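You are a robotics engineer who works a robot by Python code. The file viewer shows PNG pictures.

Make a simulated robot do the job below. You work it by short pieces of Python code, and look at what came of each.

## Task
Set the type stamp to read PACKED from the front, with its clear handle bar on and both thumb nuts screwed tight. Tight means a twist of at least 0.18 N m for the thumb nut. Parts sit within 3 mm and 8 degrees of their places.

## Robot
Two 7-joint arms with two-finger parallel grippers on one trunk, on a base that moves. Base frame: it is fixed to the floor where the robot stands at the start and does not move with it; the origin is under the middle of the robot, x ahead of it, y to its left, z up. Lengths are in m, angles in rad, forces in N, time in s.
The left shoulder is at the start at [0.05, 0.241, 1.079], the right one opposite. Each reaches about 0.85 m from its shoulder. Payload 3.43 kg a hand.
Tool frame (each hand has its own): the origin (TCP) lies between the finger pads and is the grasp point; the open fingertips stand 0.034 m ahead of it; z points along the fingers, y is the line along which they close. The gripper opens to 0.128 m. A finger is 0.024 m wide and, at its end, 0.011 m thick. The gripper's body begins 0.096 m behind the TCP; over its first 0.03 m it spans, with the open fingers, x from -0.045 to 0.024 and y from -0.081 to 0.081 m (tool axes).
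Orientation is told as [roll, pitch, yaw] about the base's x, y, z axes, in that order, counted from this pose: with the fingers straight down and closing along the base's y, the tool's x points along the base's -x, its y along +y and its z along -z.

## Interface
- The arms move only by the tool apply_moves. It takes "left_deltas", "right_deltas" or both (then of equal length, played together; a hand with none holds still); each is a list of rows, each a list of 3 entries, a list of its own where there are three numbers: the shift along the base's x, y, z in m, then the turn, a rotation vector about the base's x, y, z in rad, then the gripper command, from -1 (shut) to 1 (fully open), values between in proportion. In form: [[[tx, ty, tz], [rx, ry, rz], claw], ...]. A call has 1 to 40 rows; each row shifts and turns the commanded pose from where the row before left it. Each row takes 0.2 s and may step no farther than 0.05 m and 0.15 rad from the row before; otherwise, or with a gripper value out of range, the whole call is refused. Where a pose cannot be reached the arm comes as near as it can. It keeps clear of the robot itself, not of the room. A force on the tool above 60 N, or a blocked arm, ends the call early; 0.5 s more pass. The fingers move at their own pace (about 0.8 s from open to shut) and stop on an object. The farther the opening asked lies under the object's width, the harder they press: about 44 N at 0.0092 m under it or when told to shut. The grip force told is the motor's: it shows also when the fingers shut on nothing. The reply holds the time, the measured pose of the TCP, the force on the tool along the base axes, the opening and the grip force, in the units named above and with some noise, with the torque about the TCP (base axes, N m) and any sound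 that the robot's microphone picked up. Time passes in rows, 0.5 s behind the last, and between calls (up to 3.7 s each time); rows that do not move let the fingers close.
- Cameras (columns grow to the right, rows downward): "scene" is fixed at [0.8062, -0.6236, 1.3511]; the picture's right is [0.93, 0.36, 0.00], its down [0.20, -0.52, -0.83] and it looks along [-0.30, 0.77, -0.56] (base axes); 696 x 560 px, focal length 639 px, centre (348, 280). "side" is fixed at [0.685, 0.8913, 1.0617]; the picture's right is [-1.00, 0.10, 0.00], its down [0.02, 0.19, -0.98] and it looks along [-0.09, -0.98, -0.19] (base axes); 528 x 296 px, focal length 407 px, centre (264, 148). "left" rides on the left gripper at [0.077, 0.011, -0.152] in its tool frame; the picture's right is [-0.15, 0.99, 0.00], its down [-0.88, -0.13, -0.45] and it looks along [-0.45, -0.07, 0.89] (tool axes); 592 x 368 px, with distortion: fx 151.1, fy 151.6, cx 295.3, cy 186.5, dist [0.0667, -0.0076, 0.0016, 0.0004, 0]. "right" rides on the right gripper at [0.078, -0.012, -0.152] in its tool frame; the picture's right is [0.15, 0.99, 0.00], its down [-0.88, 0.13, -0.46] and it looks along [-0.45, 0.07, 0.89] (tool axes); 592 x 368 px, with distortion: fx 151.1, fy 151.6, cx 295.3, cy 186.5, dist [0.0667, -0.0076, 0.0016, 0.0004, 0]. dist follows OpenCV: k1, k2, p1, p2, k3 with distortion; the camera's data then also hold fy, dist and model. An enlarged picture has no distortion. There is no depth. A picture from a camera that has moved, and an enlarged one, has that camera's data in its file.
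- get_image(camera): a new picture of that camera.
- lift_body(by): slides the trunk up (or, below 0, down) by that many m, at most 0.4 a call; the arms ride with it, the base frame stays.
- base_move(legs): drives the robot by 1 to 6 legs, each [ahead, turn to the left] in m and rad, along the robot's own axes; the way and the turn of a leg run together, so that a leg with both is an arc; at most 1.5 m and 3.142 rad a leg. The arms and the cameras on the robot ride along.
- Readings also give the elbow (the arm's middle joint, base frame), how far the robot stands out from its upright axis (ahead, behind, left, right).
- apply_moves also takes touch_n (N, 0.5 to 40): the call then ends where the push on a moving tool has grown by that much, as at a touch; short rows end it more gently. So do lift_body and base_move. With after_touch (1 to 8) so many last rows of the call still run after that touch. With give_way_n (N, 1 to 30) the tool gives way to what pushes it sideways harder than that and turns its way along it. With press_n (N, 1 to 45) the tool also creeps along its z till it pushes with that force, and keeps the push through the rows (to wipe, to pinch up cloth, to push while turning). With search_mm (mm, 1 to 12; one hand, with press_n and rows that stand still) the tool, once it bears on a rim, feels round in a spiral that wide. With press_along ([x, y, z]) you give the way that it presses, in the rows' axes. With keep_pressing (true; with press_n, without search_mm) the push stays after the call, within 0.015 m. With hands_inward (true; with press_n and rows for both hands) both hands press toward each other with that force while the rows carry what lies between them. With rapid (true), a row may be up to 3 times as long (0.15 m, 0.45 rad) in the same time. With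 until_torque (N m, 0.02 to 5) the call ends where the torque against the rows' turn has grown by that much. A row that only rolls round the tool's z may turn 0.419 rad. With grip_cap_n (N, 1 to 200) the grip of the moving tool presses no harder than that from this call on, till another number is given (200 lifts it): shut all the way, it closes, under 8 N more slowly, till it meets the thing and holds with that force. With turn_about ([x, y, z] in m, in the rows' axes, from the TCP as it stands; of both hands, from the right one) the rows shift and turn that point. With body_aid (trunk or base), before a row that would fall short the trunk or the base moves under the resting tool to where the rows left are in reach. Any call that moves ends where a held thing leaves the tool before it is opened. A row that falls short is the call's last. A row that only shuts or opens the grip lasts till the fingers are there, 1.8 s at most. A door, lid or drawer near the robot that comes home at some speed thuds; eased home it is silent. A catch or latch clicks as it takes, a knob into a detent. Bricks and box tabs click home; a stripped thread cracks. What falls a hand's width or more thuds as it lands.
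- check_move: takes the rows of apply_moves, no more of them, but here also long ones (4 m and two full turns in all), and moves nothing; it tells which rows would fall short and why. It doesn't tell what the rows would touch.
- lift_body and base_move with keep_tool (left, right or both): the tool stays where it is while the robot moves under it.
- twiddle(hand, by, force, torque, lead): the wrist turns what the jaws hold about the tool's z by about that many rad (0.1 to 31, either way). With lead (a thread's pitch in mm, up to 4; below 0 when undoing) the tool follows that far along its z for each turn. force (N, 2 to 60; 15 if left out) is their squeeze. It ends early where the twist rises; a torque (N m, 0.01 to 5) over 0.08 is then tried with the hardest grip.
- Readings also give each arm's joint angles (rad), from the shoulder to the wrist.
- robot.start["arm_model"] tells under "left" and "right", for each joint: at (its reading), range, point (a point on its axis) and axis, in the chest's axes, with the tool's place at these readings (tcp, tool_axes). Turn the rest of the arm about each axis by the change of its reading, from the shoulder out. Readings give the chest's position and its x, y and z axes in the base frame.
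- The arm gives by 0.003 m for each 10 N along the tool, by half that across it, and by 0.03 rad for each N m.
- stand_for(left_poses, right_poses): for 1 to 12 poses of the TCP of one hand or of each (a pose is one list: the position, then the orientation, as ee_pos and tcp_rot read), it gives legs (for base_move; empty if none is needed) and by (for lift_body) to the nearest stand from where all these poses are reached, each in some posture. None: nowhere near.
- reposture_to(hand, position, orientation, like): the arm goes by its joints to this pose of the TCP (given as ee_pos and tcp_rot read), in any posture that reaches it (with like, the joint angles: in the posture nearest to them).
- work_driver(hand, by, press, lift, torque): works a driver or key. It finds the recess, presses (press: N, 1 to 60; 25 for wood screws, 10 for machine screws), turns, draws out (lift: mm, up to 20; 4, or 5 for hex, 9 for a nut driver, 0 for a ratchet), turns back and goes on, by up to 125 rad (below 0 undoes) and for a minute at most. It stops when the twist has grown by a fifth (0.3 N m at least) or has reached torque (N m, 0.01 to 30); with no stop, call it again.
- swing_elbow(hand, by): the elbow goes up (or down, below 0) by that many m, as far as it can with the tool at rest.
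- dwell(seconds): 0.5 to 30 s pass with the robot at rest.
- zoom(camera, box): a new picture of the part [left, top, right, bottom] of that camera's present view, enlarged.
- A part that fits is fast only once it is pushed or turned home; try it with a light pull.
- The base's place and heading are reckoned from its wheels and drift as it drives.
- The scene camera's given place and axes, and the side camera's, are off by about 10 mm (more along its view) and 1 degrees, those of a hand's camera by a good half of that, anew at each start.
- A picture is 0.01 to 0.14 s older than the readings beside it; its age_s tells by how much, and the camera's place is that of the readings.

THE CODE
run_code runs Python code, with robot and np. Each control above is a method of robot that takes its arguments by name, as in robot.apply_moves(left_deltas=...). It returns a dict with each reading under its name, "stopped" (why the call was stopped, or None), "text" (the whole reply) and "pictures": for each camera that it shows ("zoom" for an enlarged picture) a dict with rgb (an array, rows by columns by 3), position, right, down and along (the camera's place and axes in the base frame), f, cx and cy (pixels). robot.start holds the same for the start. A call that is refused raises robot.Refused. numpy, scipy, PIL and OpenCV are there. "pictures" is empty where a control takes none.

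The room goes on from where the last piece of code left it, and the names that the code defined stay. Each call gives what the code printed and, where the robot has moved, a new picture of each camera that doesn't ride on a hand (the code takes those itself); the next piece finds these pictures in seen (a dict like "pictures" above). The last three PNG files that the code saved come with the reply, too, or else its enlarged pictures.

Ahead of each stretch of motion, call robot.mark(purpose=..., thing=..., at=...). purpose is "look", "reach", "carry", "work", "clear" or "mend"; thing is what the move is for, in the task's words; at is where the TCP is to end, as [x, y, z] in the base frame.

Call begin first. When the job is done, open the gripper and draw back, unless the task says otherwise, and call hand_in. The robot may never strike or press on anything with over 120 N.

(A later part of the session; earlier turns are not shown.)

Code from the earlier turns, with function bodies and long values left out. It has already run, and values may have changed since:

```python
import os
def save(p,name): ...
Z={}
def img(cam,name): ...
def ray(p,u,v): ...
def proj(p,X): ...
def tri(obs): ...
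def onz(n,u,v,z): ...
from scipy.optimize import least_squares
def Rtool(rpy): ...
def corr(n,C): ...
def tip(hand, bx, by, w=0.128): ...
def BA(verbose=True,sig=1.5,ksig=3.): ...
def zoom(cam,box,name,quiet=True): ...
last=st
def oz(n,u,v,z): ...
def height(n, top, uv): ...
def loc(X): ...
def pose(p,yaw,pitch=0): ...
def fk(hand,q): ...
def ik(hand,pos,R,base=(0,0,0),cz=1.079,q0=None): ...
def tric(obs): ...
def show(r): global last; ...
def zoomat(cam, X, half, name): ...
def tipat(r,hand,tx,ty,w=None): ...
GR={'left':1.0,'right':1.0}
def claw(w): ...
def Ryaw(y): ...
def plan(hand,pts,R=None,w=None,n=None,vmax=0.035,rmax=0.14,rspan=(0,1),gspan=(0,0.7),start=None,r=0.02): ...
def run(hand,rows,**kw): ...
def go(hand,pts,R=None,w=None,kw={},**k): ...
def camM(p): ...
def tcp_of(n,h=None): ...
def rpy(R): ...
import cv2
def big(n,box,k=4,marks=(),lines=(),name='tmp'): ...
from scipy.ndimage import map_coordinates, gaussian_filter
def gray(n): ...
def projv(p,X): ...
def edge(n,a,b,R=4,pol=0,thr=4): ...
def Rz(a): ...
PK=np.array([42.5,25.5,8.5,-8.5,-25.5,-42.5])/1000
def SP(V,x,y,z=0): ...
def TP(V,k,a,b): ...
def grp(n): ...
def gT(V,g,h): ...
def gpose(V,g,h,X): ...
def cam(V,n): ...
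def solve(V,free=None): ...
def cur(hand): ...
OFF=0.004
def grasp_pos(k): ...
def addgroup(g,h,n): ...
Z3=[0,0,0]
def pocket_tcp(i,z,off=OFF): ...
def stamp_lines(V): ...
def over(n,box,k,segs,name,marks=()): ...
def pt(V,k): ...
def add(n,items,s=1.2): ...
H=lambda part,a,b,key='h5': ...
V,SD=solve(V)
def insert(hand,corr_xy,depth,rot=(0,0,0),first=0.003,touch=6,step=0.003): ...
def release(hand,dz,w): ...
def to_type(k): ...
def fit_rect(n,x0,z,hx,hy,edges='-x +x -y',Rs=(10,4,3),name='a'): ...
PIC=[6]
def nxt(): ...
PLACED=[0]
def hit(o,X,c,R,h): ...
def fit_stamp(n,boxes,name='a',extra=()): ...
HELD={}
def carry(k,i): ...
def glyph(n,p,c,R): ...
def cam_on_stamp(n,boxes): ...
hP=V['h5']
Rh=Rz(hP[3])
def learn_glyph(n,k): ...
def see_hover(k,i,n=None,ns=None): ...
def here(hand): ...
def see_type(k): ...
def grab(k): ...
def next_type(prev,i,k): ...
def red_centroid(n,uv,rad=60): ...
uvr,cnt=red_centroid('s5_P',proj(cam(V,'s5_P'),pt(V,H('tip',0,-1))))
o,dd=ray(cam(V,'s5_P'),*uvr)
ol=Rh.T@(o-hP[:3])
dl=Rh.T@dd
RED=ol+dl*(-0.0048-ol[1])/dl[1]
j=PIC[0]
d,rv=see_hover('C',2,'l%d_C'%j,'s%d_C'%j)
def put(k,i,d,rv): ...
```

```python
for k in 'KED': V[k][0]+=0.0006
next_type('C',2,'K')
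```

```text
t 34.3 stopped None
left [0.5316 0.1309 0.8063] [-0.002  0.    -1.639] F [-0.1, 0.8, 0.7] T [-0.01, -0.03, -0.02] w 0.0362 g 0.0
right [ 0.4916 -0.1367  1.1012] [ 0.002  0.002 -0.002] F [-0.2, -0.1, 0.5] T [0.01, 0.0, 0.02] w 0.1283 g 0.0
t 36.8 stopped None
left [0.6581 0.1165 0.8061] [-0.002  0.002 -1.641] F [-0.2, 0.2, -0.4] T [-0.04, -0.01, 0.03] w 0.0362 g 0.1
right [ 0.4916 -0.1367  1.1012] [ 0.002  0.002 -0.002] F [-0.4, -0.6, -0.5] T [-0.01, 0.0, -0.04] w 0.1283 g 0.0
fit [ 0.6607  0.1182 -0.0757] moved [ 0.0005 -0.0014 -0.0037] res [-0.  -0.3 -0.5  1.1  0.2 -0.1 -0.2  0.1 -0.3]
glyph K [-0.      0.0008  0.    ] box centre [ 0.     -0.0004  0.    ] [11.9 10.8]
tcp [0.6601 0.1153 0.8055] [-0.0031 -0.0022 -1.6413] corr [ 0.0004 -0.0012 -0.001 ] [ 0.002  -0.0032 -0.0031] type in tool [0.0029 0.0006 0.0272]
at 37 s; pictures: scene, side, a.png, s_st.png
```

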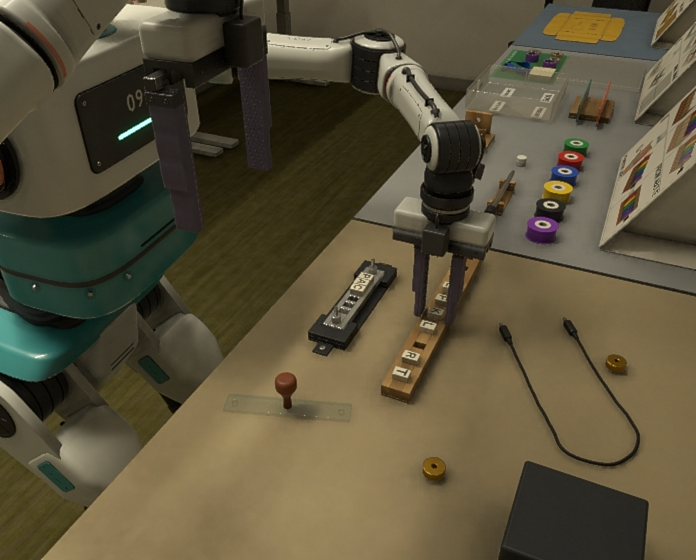

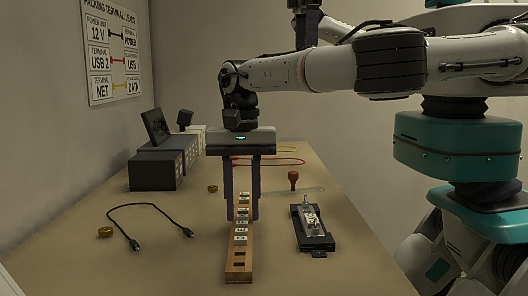

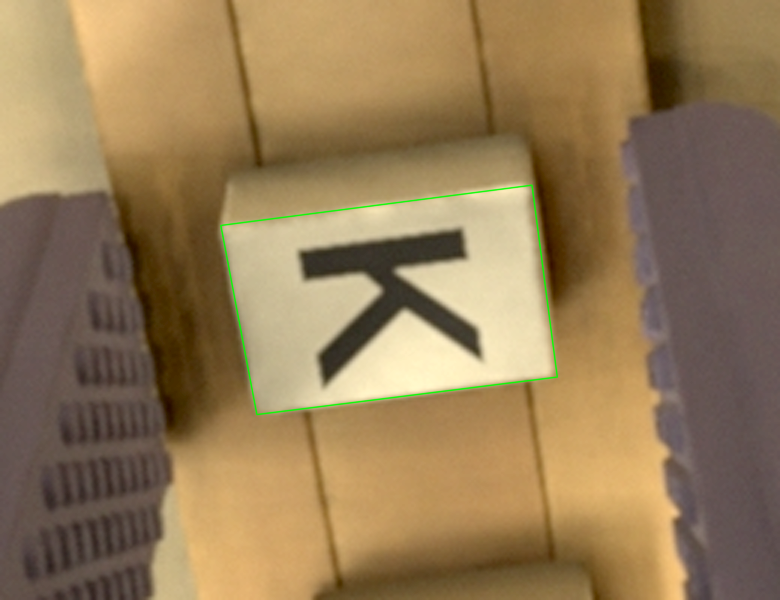

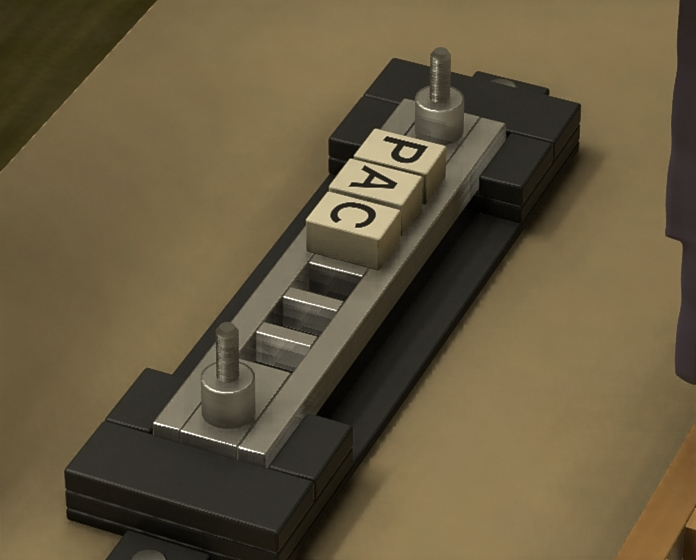

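```python
def carry(k,i):
    t,R=here('left');tg=pocket_tcp(i,V['stamp'][2]+0.010+HELD['rel'][2]+0.020,0.0044)+[0.0005,0,0]
    robot.mark(purpose='carry',thing='type '+k,at=(tg-[0,0,0.020]).tolist())
    rows=plan('left',[t+[0,0,0.045],[tg[0],tg[1],0.848],tg],Ryaw(V['stamp'][3]-np.pi/2),start=(t,R),vmax=0.026,r=0.018)
    return run('left',rows)
grab('K');carry('K',3);d,rv=see_hover('K',3)
```

```text
t 37.7 stopped None
left [0.6595 0.1142 0.8044] [-0.002  0.002 -1.641] F [0.4, -0.3, -0.4] T [-0.02, 0.02, 0.02] w 0.0228 g 0.0
right [ 0.4916 -0.1367  1.1013] [ 0.002  0.002 -0.002] F [0.2, 0.9, -0.7] T [0.0, 0.0, 0.0] w 0.1283 g 0.0
t 40.2 stopped None
left [0.5297 0.1137 0.8235] [-0.002  0.002 -1.641] F [-0.1, 0.0, 0.5] T [0.0, -0.02, 0.0] w 0.0209 g 17.0
right [ 0.4917 -0.1368  1.1012] [ 0.002  0.002 -0.002] F [0.3, 0.7, 0.8] T [-0.05, 0.02, 0.01] w 0.1283 g 0.0
camera shift mm [-1.15 -1.9  -0.74] res [ 1.4  1.3  0.6  0.5 -0.2 -0.4 -0.4 -0.5 -0.6 -0.7 -0.3  0.8 -0.5 -0.6 -1.  -1.1]
glyph size [12.  10.7] red [298, 245, 58, 18, 208] res [-0.3  0.2  0.3  0.1] held in tool [ 0.005  -0.      0.0244]
tip - pocket mm [-0.19  0.64  7.59] rot err [ 0.0007 -0.0043  0.0014]
at 40 s; pictures: scene, side, ab.png
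```

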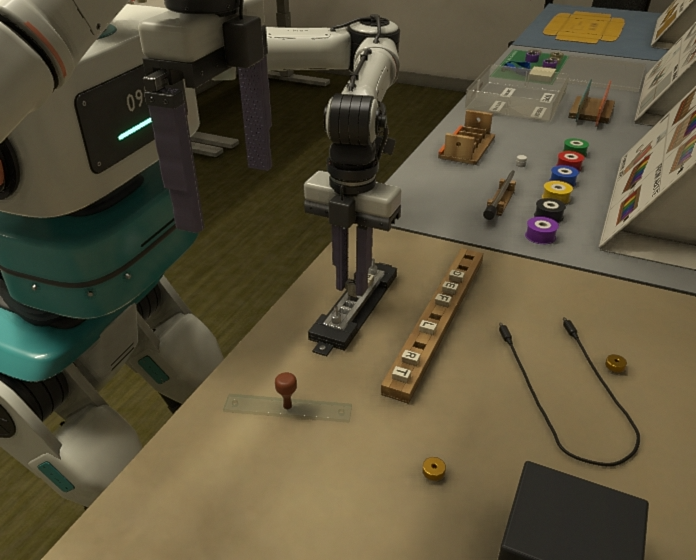

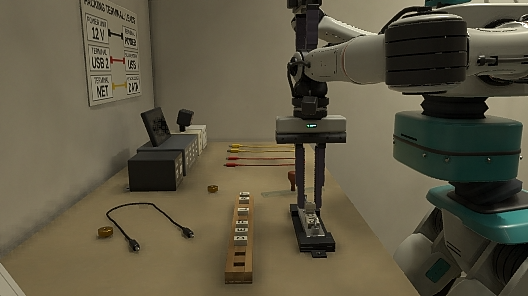

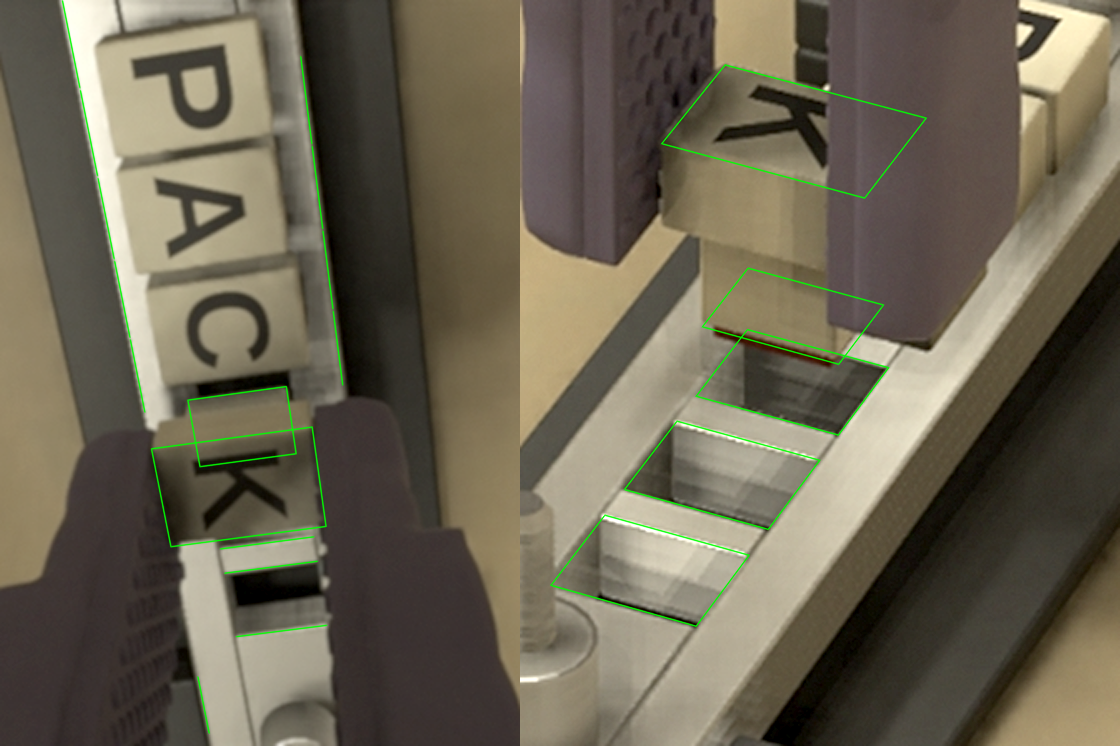

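```python
def grab(k):
    d=HELD['d']*(np.abs(HELD['d'])>0.0005);rv=HELD['rv']*(np.abs(HELD['rv'])>0.006)
    rows=[[d.tolist(),rv.tolist(),GR['left']]] if np.any(d) or np.any(rv) else []
    r=run('left',rows+[[Z3,Z3,-1.0]]);HELD['rel']=np.array([OFF,0,0.0258])
    if r['left_gripper_force']<8: r=run('left',[[Z3,Z3,-1.0]])
    assert 0.019<r['left_width']<0.0225
r=put('K',3,d,rv)
```

```text
t 42.0 stopped None
left [0.5289 0.1152 0.8053] [ 0.004  0.004 -1.641] F [0.0, 0.0, 2.6] T [0.01, 0.05, 0.01] w 0.0209 g 16.5
right [ 0.4915 -0.1367  1.1013] [ 0.002  0.002 -0.002] F [0.5, -0.2, 0.0] T [-0.03, 0.02, -0.02] w 0.1283 g 0.1
[0.5293 0.114  0.8049] [ 0.0043  0.0031 -1.6404]
at 42 s; pictures: scene, side, s_put.png
```

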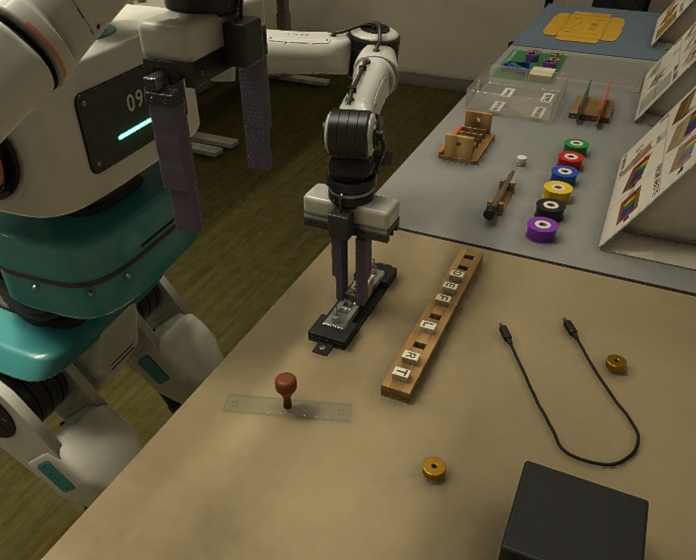

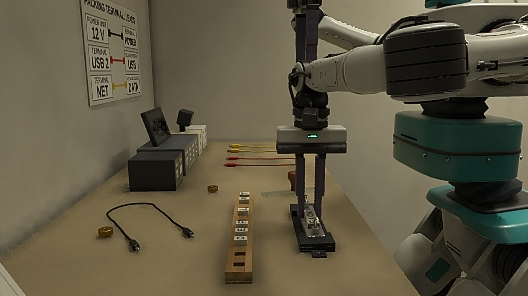

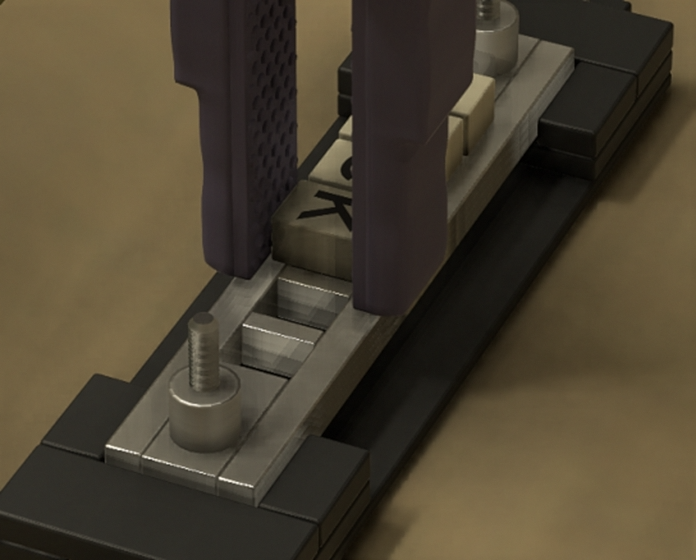

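```python
for k in 'ED': V[k][1]-=0.0007
next_type('K',3,'E')
```

```text
t 42.8 stopped None
left [0.529  0.1136 0.8036] [ 0.004  0.006 -1.641] F [0.7, -0.1, -0.8] T [0.0, 0.01, 0.0] w 0.0363 g 0.1
right [ 0.4916 -0.1368  1.1012] [ 0.002  0.002 -0.002] F [0.3, -0.5, -0.1] T [0.01, 0.02, 0.02] w 0.1283 g 0.1
t 45.6 stopped None
left [0.6659 0.1857 0.8063] [ 0.002  0.004 -1.644] F [0.5, 0.2, 0.2] T [0.05, 0.0, -0.01] w 0.0363 g 0.1
right [ 0.4916 -0.1367  1.1013] [ 0.002  0.002 -0.002] F [0.2, 0.5, 0.5] T [0.03, 0.04, 0.01] w 0.1283 g 0.1
fit [ 0.6655  0.19   -0.073 ] moved [-0.0001 -0.001  -0.001 ] res [ 0.1  0.2 -0.4  0.   0.1 -0.1 -0.1 -0.  -0.2]
glyph E [-0.      0.0007  0.    ] box centre [ 0.     -0.0003  0.    ] [12.8 10.4]
tcp [0.6657 0.1856 0.8053] [ 0.0002  0.0022 -1.6434] corr [-0.0005  0.0004 -0.001 ] [-0.0022  0.0003  0.0004] type in tool [ 0.0043 -0.0006  0.027 ]
at 46 s; pictures: scene, side, a.png, s_st.png
```

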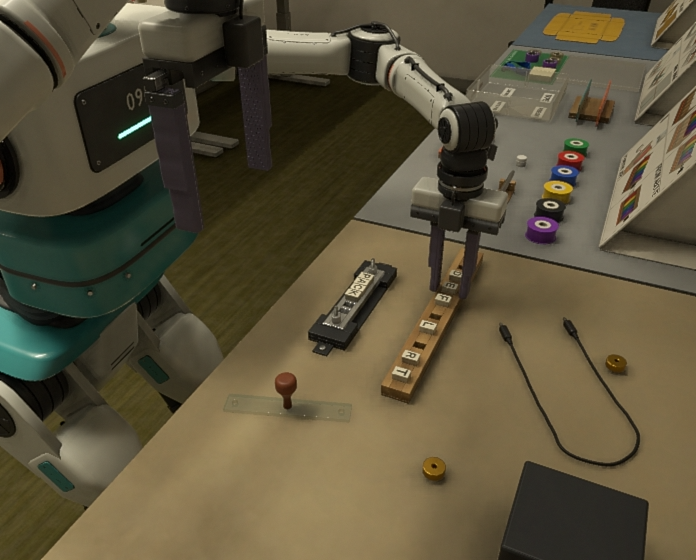

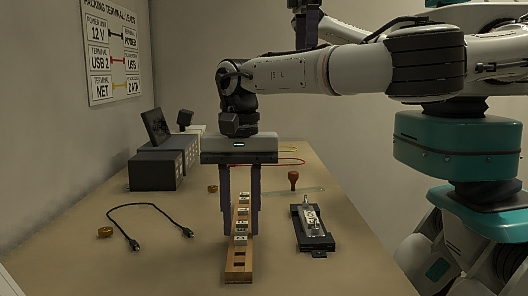

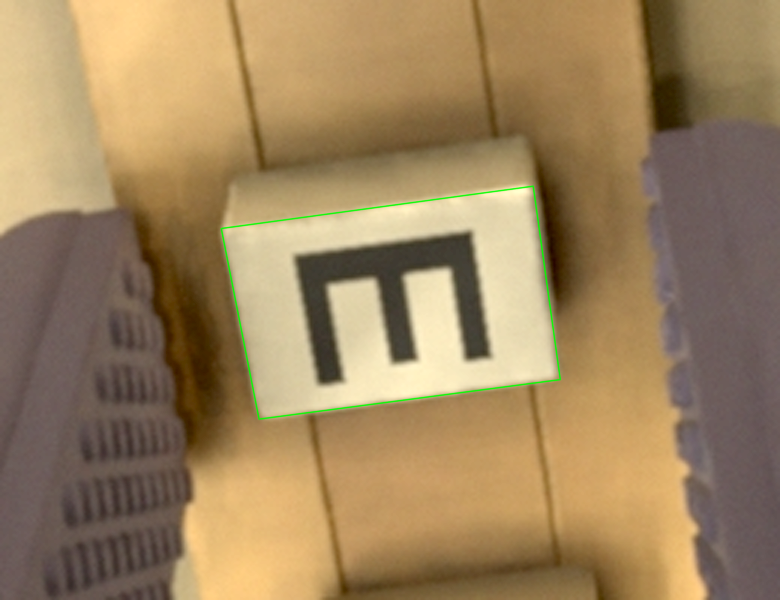

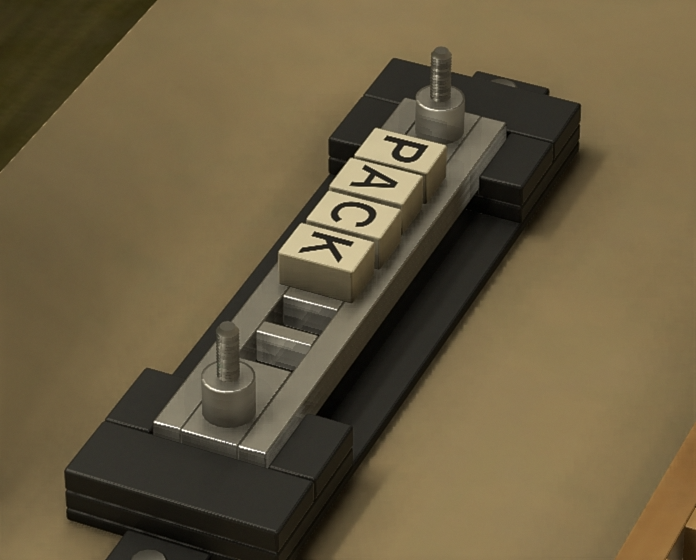

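```python
STAMP0=V['stamp'].copy()
def shift_between(a,b,box):
    x0,y0,x1,y1=box;A=gray(a)[y0:y1,x0:x1].astype(np.float32);B=gray(b)[y0-8:y1+8,x0-8:x1+8].astype(np.float32)
    m=cv2.matchTemplate(B,A,cv2.TM_CCOEFF_NORMED);j,i=np.unravel_index(m.argmax(),m.shape)
    sub=lambda l,c,r:0.5*(l-r)/(l-2*c+r)
    if min(i,j)==0 or max(i,j)==16: return np.array([i-8.,j-8.]),0
    return np.array([i-8+sub(*m[j,i-1:i+2]),j-8+sub(*m[j-1:j+2,i])]),m.max()
def stamp_shift(ends='RL'):
    zoom('scene',[295,245,415,365],'s_now');os.remove('s_now.png');p=cam(V,'s_hold');out={}
    for e,box,uv in(('R',(215,335,300,385),(255,365)),('L',(408,85,470,145),(433,120))):
        if e in ends:
            s,q=shift_between('s_hold','s_now',box);out[e]=onz(p,*(uv+s),STAMP0[2])-onz(p,*uv,STAMP0[2]);print(e,s.round(2),round(float(q),3),(out[e]*1000).round(2))
    return out
o=stamp_shift()
V['stamp']=STAMP0+np.r_[(o['R']+o['L'])/2,-(o['L'][0]-o['R'][0])/0.14];print(V['stamp'])
HELD['d']*=0
grab('E');carry('E',4);d,rv=see_hover('E',4)
```

```text
R [-0.08 -0.75] 0.973 [-0.16  0.34  0.  ]
L [-0.55 -1.3 ] 0.772 [-0.45  0.71  0.  ]
[ 0.5293  0.1275  0.7682 -0.0677]
t 47.0 stopped None
left [0.6659 0.1857 0.8066] [ 0.002  0.004 -1.644] F [0.0, 0.1, 0.8] T [0.01, 0.05, -0.02] w 0.0212 g 17.8
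right [ 0.4916 -0.1367  1.1012] [ 0.002  0.002 -0.002] F [0.7, -0.5, -0.3] T [0.01, 0.0, 0.01] w 0.1283 g 0.1
t 50.0 stopped None
left [0.5287 0.0973 0.8237] [-0.004 -0.002 -1.633] F [0.0, -0.3, 0.7] T [-0.01, 0.02, 0.03] w 0.0212 g 17.0
right [ 0.4916 -0.1367  1.1013] [ 0.002  0.002 -0.002] F [0.0, 0.5, 0.5] T [-0.04, 0.0, -0.02] w 0.1283 g 0.0
camera shift mm [-1.27  0.08 -1.23] res [ 1.   0.9  1.   0.4 -0.8 -0.7 -0.7 -0.7 -0.6  0.  -1.8]
glyph size [12.8 10.1] red [304, 261, 59, 18, 195] res [ 1.1 -0.5 -0.9 -0.2] held in tool [0.0048 0.0004 0.0263]
tip - pocket mm [0.24 0.2  4.79] rot err [ 0.0023 -0.0039 -0.0035]
at 50 s; pictures: scene, side, ab.png
```

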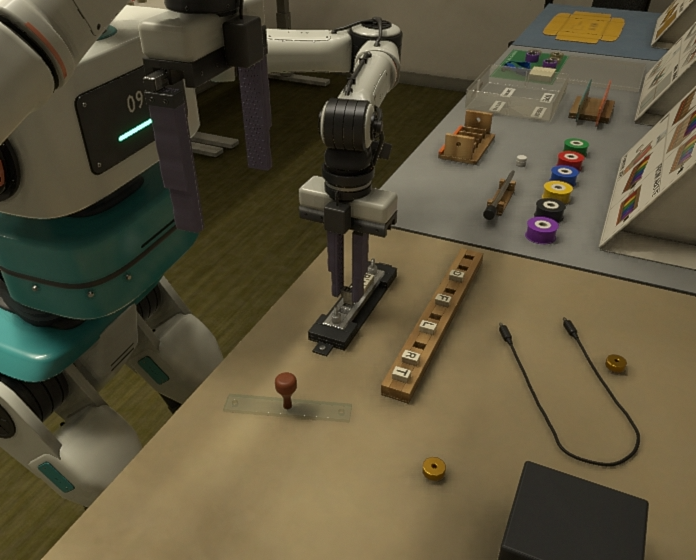

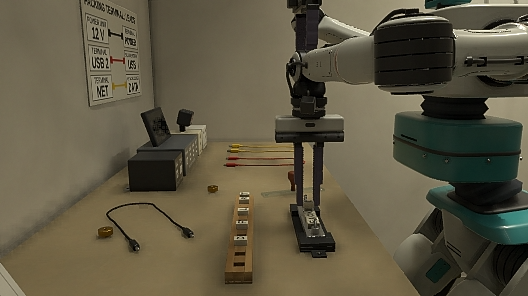

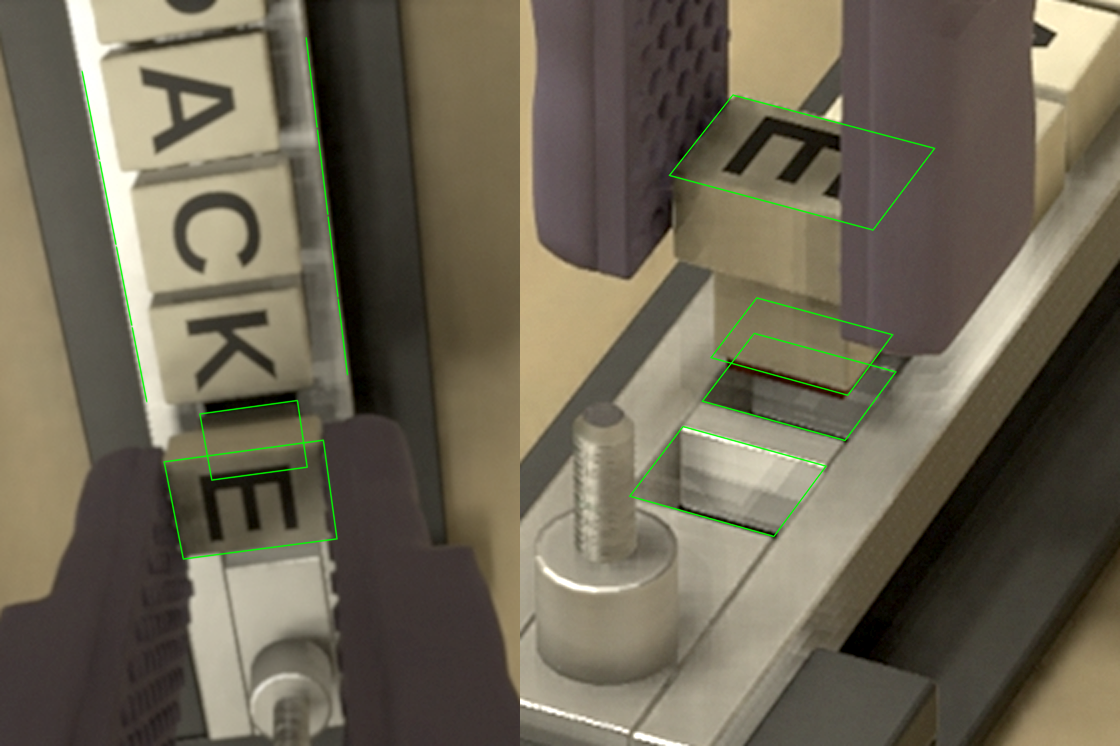

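```python
import inspect
def cam_on_stamp(n,boxes):
    p=cam(V,n);o=p['position'].copy();S=[]
    for a in(1,-1): S+=[((a*.0157,y),(a*.0157,y+0.012),(-a,0),1) for y in np.arange(-.080,.070,0.0123)]
    px,py=V['pock']
    for i in range(6):
        if i not in PLACED: S+=[((-px,PK[i]+py),(px,PK[i]+py),(0,1),1),((-px,PK[i]-py),(px,PK[i]-py),(0,-1),int(not(i==5 and len(PLACED)==4)))]
    S+=[((-.016,.0813),(-.008,.0813),(0,-1),1),((-.008,.0813),(.008,.0813),(0,-1),1),((.008,.0813),(.016,.0813),(0,-1),1)]
    S+=[((-.015,-.0817),(-.009,-.0817),(0,1),1),((-.008,-.0817),(-.003,-.0817),(0,1),1)]
    Rs=Rz(V['stamp'][3]);B=list(boxes)+[(SP(V,0,PK[i],0.005),Rs,np.array([.0118,.0083,.005])) for i in PLACED]+[(SP(V,0,s*.07,0.0055),Rs,np.array([.007,.007,.0055])) for s in(1,-1)]+[(SP(V,0,s*.07,0.014),Rs,np.array([.0035,.0035,.014])) for s in(1,-1)]
    S=[(SP(V,*a),SP(V,*b),Rs@[q[0],q[1],0],c) for a,b,q,c in S];S=[s[:3] for s in S if not(s[3] and any(hit(o,s[0]*u+s[1]*(1-u),*b) for b in B for u in(0.15,0.5,0.85)))]
    def mv(d): q=dict(p);q['position']=o+d;return q
    Xs=np.array([a*u+b*(1-u) for a,b,q in S for u in(.25,.5,.75)]);Ns=np.array([q for a,b,q in S for u in range(3)]);g=gray(n)
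    def samp(q,X): uv=projv(q,X);return map_coordinates(g,[uv[:,1]-.5,uv[:,0]-.5],order=1,mode='nearest')
    best=max(((np.clip(samp(mv(np.array([a,b,0])),Xs+Ns*.0005)-samp(mv(np.array([a,b,0])),Xs-Ns*.0005),-60,60).sum(),a,b) for a in np.arange(-.003,.0031,.00025) for b in np.arange(-.003,.0031,.00025)))
    d=np.array([best[1],best[2],0])
    for R_ in(3,2.5):
        ob=[]
        for a,b,q in S:
            A,Bq=projv(mv(d),[a,b]);tt=(Bq-A);nn=np.array([tt[1],-tt[0]]);pol=np.sign((proj(mv(d),a+q*.001)-A)@nn);e=edge(n,A,Bq,R=R_,pol=pol,thr=5)
            if e: ob.append((a,b)+e)
        s=least_squares(lambda d:np.r_[[(projv(mv(d),[a,b]).mean(0)-q)@nn for a,b,q,nn in ob],d/[.002,.002,.0007]],d,loss='soft_l1',x_scale=.001);d=s.x
    print('camera shift mm',(d*1000).round(2),'res',s.fun.round(1))
    return mv(d),d,[(a,b) for a,b,_,_ in ob]
def wide(k,i):
    j=nxt();n='l%d_%s'%(j,k);ns='s%d_%s'%(j,k);zoomat('left',SP(V,0,PK[i]+0.025,0.005),125,n);zoomat('scene',SP(V,0,PK[i],0.008),45,ns);os.remove(n+'.png');os.remove(ns+'.png');return see_hover(k,i,n,ns)
j=PIC[0];d,rv=see_hover('E',4,'l%d_E'%j,'s%d_E'%j);os.rename('ab.png','ab0.png')
d2,rv2=wide('E',4)
```

```text
camera shift mm [-1.26  0.23 -1.27] res [ 1.   0.9  1.   0.3 -0.8 -0.7 -0.7 -0.7  0.  -0.6  0.1 -1.8]
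glyph size [12.8 10.1] red [304, 261, 59, 18, 195] res [ 1.  -0.5 -0.8 -0.2] held in tool [0.0048 0.0003 0.0264]
tip - pocket mm [0.2  0.32 4.69] rot err [ 0.0023 -0.0039 -0.0035]
camera shift mm [-1.23  0.07 -1.58] res [ 0.9  0.9  0.7  0.6  0.5  0.5  0.1  0.1 -0.5 -0.5 -0.5 -0.5 -0.5 -0.5 -0.4 -0.4 -0.1  0.1 -0.2  0.4 -0.6  0.  -2.3]
glyph size [12.9  9.8] red [304, 261, 59, 18, 190] res [ 0.3 -0.2 -0.1 -0. ] held in tool [0.005  0.0004 0.0262]
tip - pocket mm [0.36 0.42 4.61] rot err [ 0.0023 -0.0039 -0.0035]
at 50 s; pictures: ab0.png, ab.png
```

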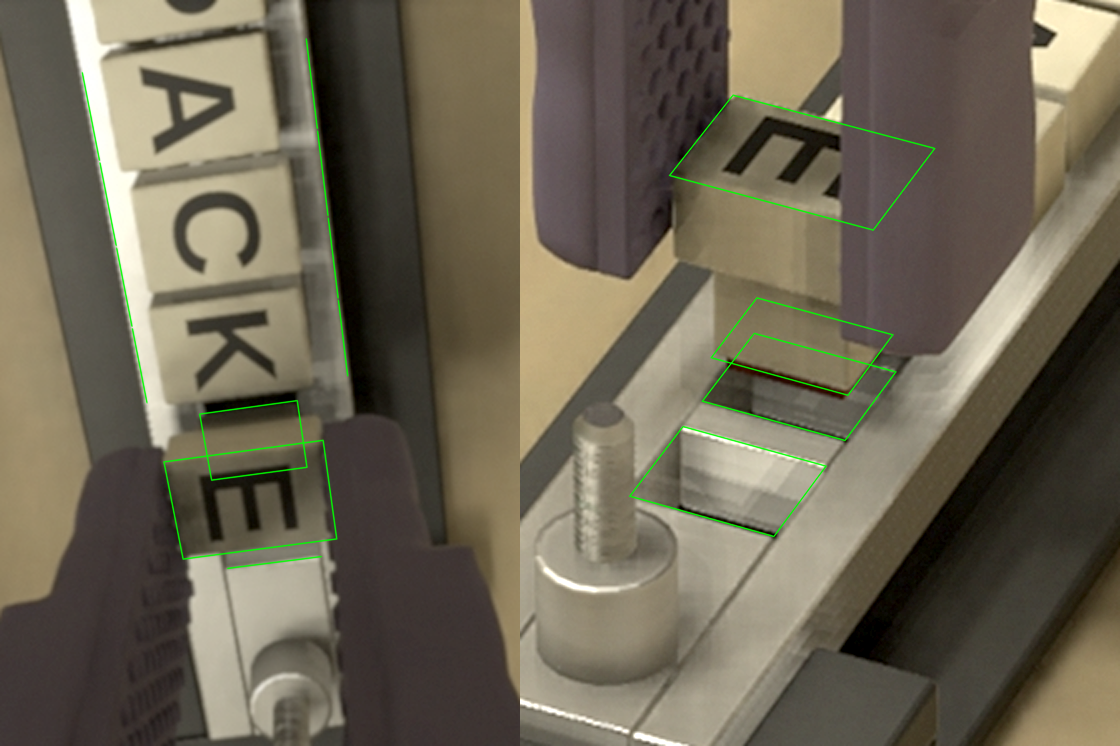

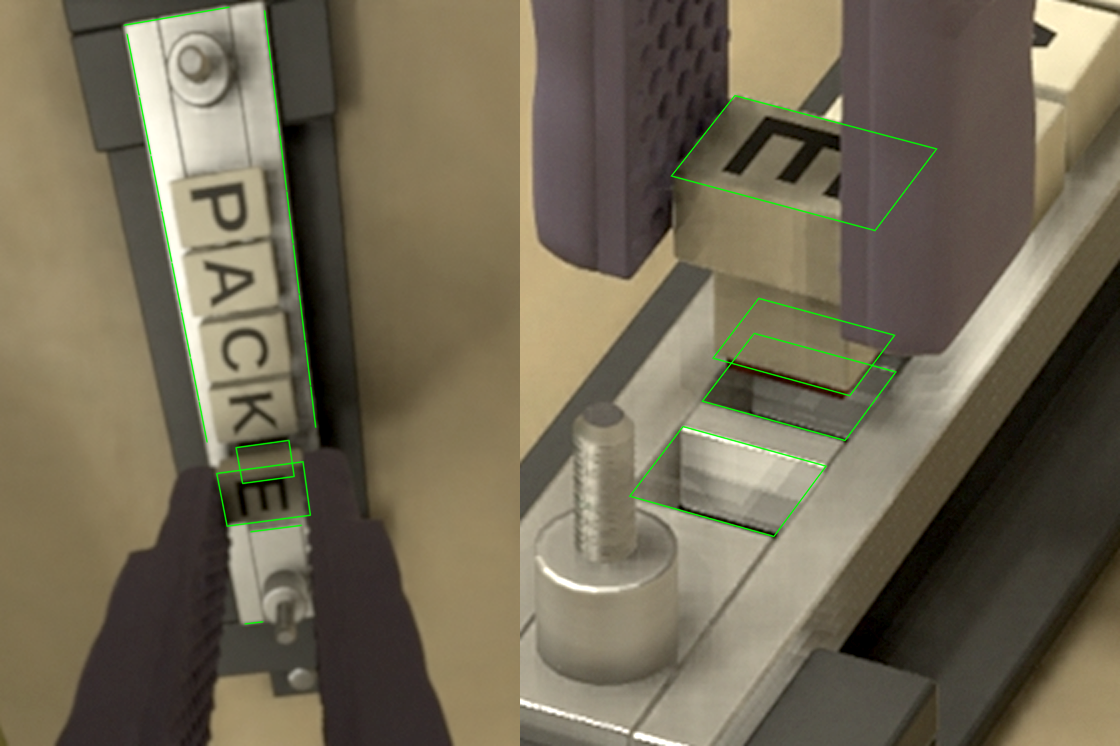

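```python
r=put('E',4,(d+d2)/2,rv)
```

```text
t 51.8 stopped None
left [0.5286 0.0982 0.807 ] [-0.004 -0.001 -1.633] F [-0.8, -0.4, 4.1] T [0.04, 0.02, -0.02] w 0.0212 g 17.1
right [ 0.4915 -0.1367  1.1013] [ 0.002  0.002 -0.002] F [0.2, 0.2, -0.2] T [-0.02, 0.0, -0.01] w 0.1283 g 0.0
[0.5281 0.0979 0.8065] [-0.0034 -0.0011 -1.6338]
at 52 s; pictures: scene, side, s_put.png
```

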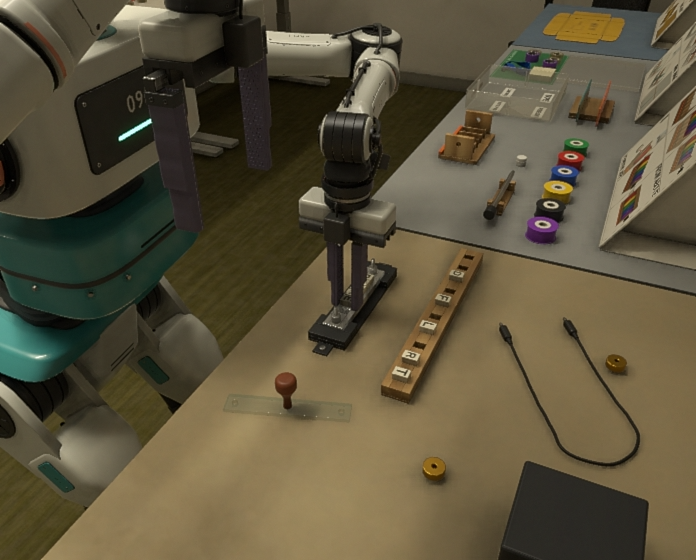

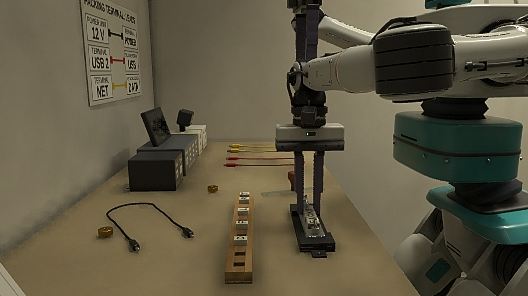

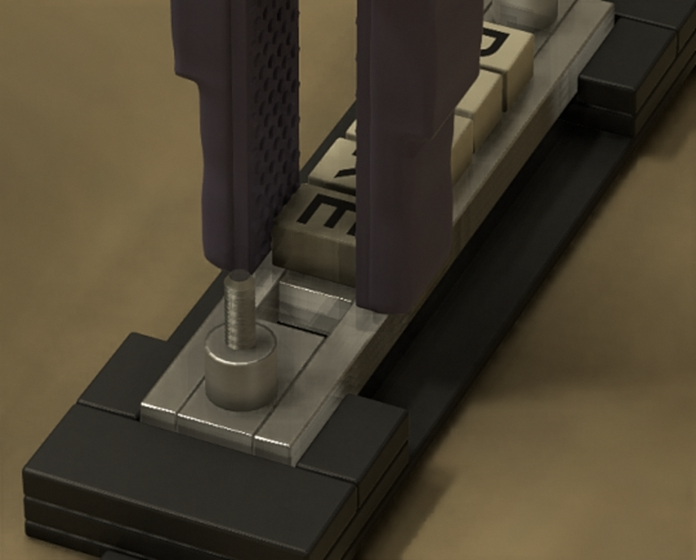

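```python
V['D'][1]-=0.0004;V['D'][0]-=0.0002
next_type('E',4,'D')
o=stamp_shift()
```

```text
t 52.6 stopped None
left [0.5273 0.0984 0.8056] [-0.004  0.    -1.643] F [0.4, -0.7, 0.4] T [-0.04, -0.02, 0.02] w 0.0361 g 0.0
right [ 0.4917 -0.1368  1.1012] [ 0.002  0.002 -0.002] F [-0.2, -0.5, -0.4] T [0.02, -0.02, 0.01] w 0.1283 g 0.1
t 55.8 stopped None
left [0.6671 0.221  0.8049] [ 0.004  0.002 -1.635] F [0.3, 0.4, 0.6] T [-0.02, 0.0, 0.0] w 0.0361 g 0.0
right [ 0.4916 -0.1368  1.1014] [ 0.002  0.002 -0.002] F [-0.5, 1.1, 0.2] T [0.02, -0.02, 0.01] w 0.1283 g 0.0
fit [ 0.6686  0.2262 -0.0725] moved [ 0.0007  0.0002 -0.0005] res [-0.5 -0.7  0.3  0.9  0.1 -0.1 -0.   0.1  0. ]
glyph D [-0.      0.0002  0.    ] box centre [-0.0001 -0.0003  0.    ] [11.9 10.6]
tcp [0.6685 0.2198 0.8052] [ 0.0032  0.0005 -1.6341] corr [-0.0002  0.0024 -0.0004] [-0.0003  0.0032 -0.0087] type in tool [ 0.0064 -0.0004  0.0269]
R [-0.6  -1.23] 0.972 [-0.41  0.51  0.  ]
L [-0.48 -1.44] 0.764 [-0.45  0.81  0.  ]
at 56 s; pictures: scene, side, a.png, s_st.png
```

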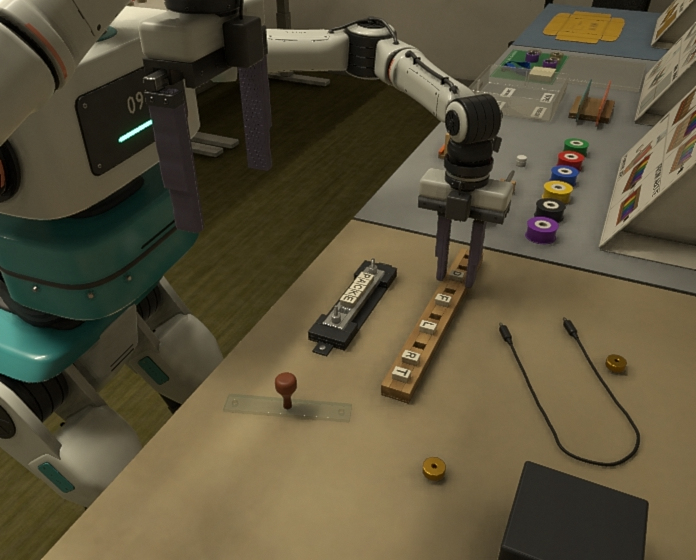

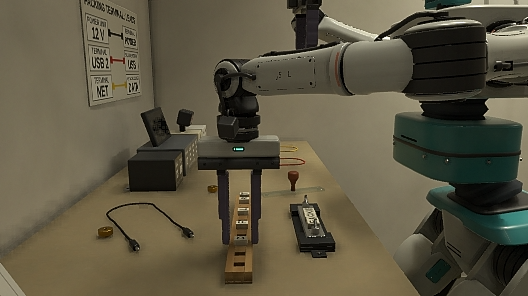

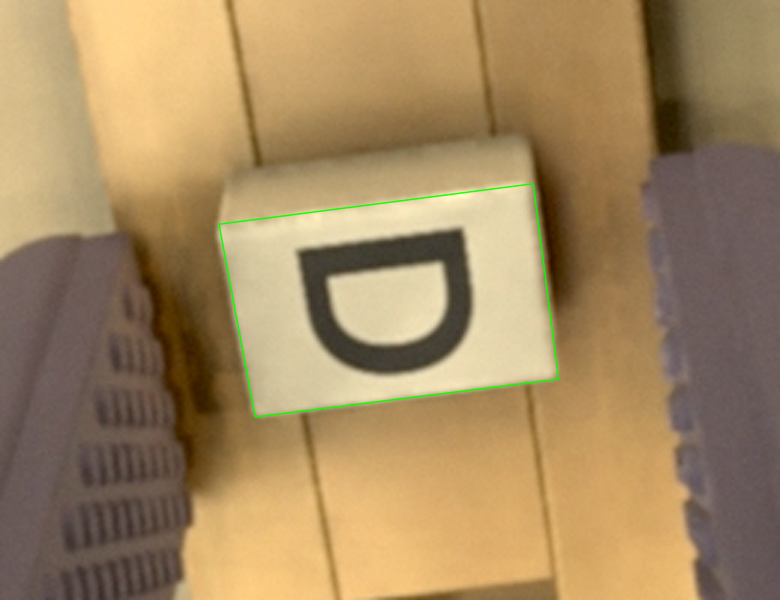

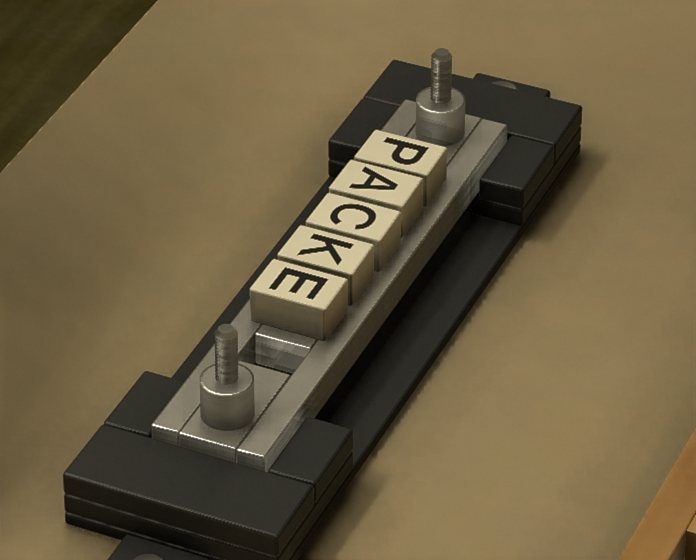

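```python
V['stamp']=STAMP0+np.r_[(o['R']+o['L'])/2,-(o['L'][0]-o['R'][0])/0.14]
HELD['d'][1]=0.0019
grab('D');carry('D',5);d,rv=wide('D',5);os.rename('ab.png','ab0.png');d2,rv2=see_hover('D',5)
```

```text
t 57.5 stopped None
left [0.6666 0.2225 0.8044] [ 0.007 -0.003 -1.648] F [-0.9, 0.0, -0.3] T [0.01, 0.01, 0.0] w 0.0212 g 16.8
right [ 0.4916 -0.1368  1.1012] [ 0.002  0.002 -0.002] F [-0.2, 0.6, -0.3] T [-0.01, -0.02, 0.02] w 0.1283 g 0.0
t 60.6 stopped None
left [0.5267 0.0818 0.8255] [ 0.     0.003 -1.641] F [-0.3, 0.2, 0.8] T [-0.02, -0.02, -0.03] w 0.0212 g 16.9
right [ 0.4916 -0.1367  1.1013] [ 0.002  0.002 -0.002] F [-0.1, 0.0, 1.0] T [-0.02, -0.01, -0.01] w 0.1283 g 0.1
camera shift mm [0. 0. 0.] res [ 0.2  0.  -0.1 -0.  -0.2 -0.2 -0.4 -1.3 -1.4 -1.4 -1.5 -1.5 -1.5 -1.6 -1.6  0.1  0.   0.   0. ]
glyph size [11.9 10.5] red [295, 246, 57, 19, 173] res [ 0. -0. -0. -0.] held in tool [0.0048 0.0001 0.0257]
tip - pocket mm [-0.77  1.2   7.56] rot err [-0.0011 -0.003  -0.0003]
camera shift mm [ 0.26 -0.45 -0.75] res [ 0.8  0.6  0.3  0.8 -0.5 -0.6 -0.7 -0.7 -0.   0.1 -0.2 -1.1]
glyph size [12.  10.6] red [295, 246, 57, 19, 168] res [-0.7  0.4  0.5  0.1] held in tool [ 0.005  -0.      0.0248]
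tip - pocket mm [-0.64  1.03  7.72] rot err [-0.0011 -0.003  -0.0003]
at 61 s; pictures: scene, side, ab0.png, ab.png
```

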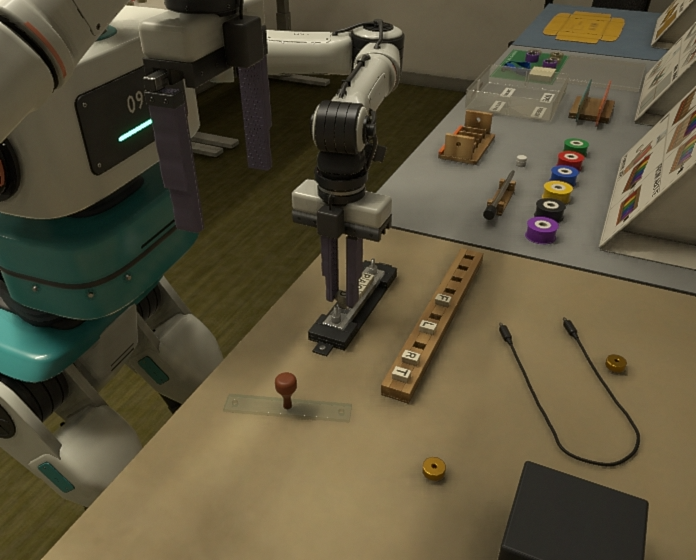

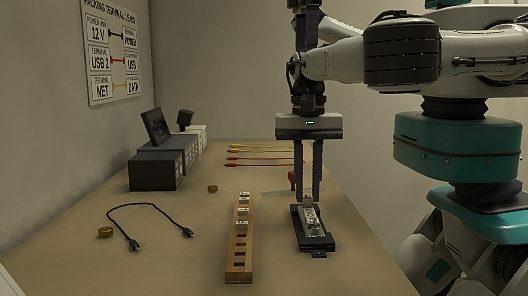

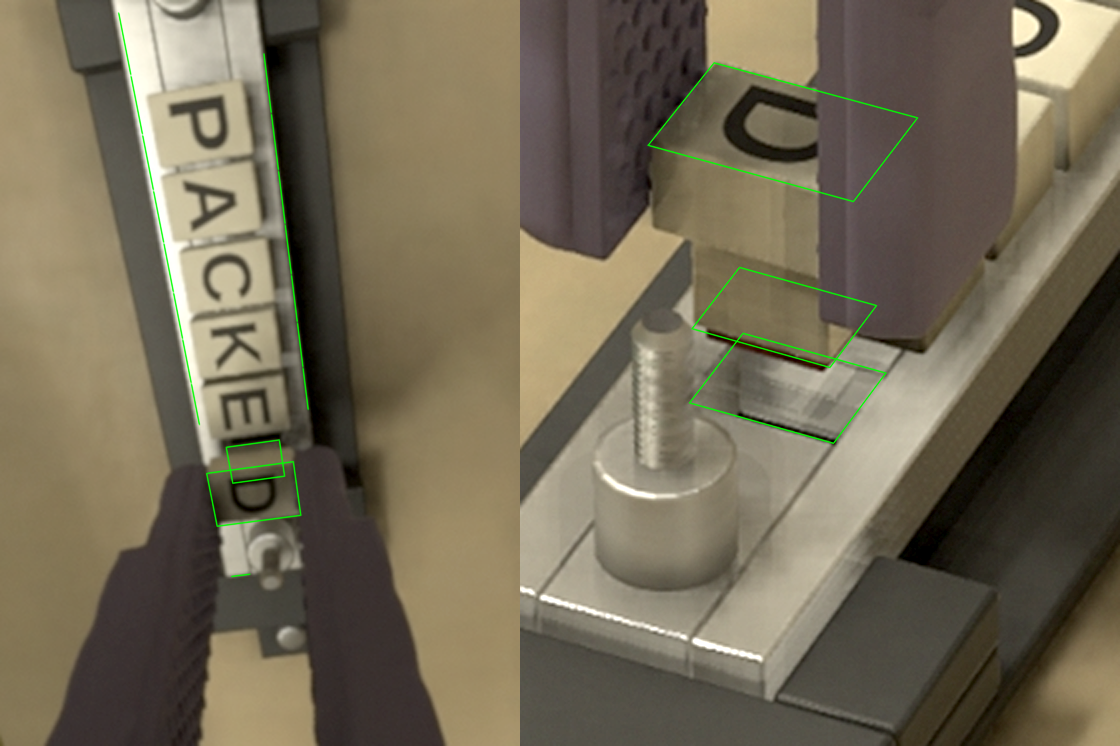

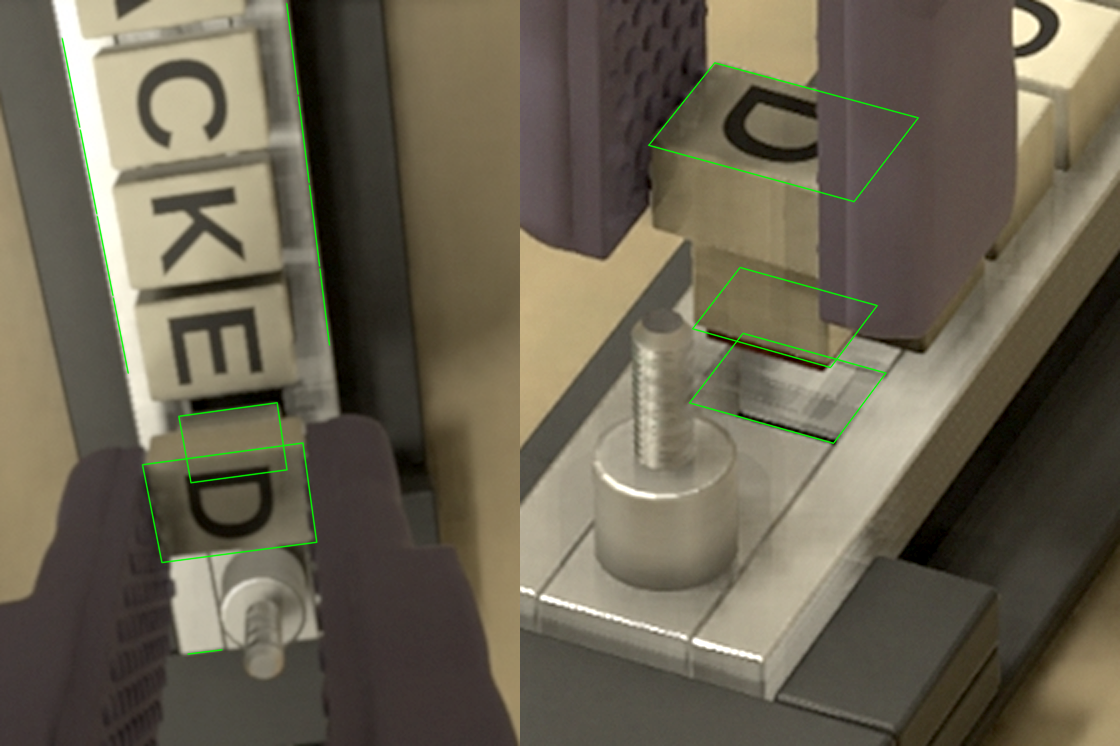

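```python
r=put('D',5,d2,rv2)
```

```text
t 62.5 stopped None
left [0.5271 0.0805 0.8054] [ 0.002  0.005 -1.641] F [-0.7, 1.5, 5.0] T [0.01, 0.0, 0.0] w 0.0212 g 17.5
right [ 0.4913 -0.1367  1.1014] [ 0.002  0.002 -0.002] F [0.7, -0.4, 0.2] T [-0.01, 0.01, -0.01] w 0.1283 g 0.0
[0.5271 0.0804 0.8058] [ 0.0019  0.0024 -1.6409]
at 63 s; pictures: scene, side, s_put.png
```

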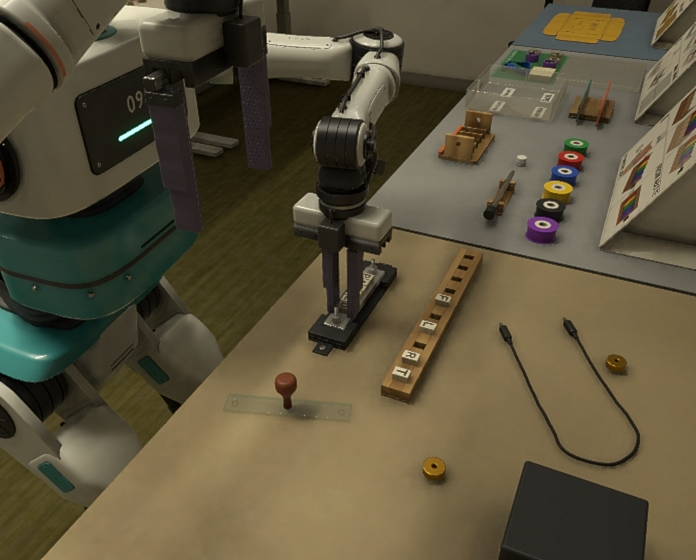

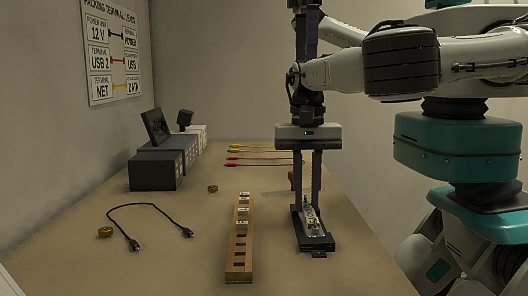

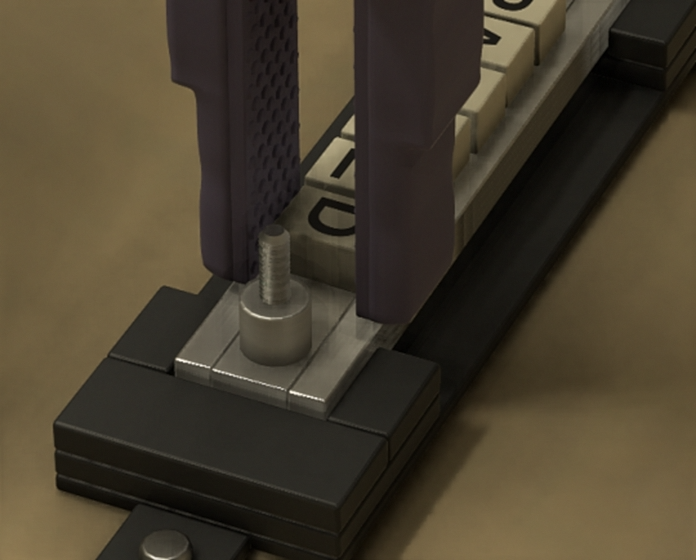

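```python
PLACED.append(5)
robot.mark(purpose='clear',thing='type D',at=list(last['left_ee_pos']))
p=cam(V,'s_bar');kn=(V['hole1']+V['hole2'])/2
for nm,uv in[('top',(330,178)),('widest upper',(329,198)),('widest lower',(329,222)),('stem foot',(337,311))]: print(nm,height('s_bar',kn,uv))
print(kn,V['knob'],np.arctan2(*(V['hole2']-V['hole1'])[[1,0]]))
big('d_all',(215,10,370,90),5,name='a');big('s_bar',(250,130,420,350),4,name='b')
zoomat('right',kn+[0,0,0.02],60,'r30_bar');
```

```text
top 0.803286628315184
widest upper 0.7959769678765674
widest lower 0.7870583795655184
stem foot 0.7526294074469742
[ 0.5232 -0.1115  0.7531] [ 0.5235 -0.1109  0.8029] 0.2489316389807228
at 63 s; pictures: a.png, b.png, r30_bar.png
```

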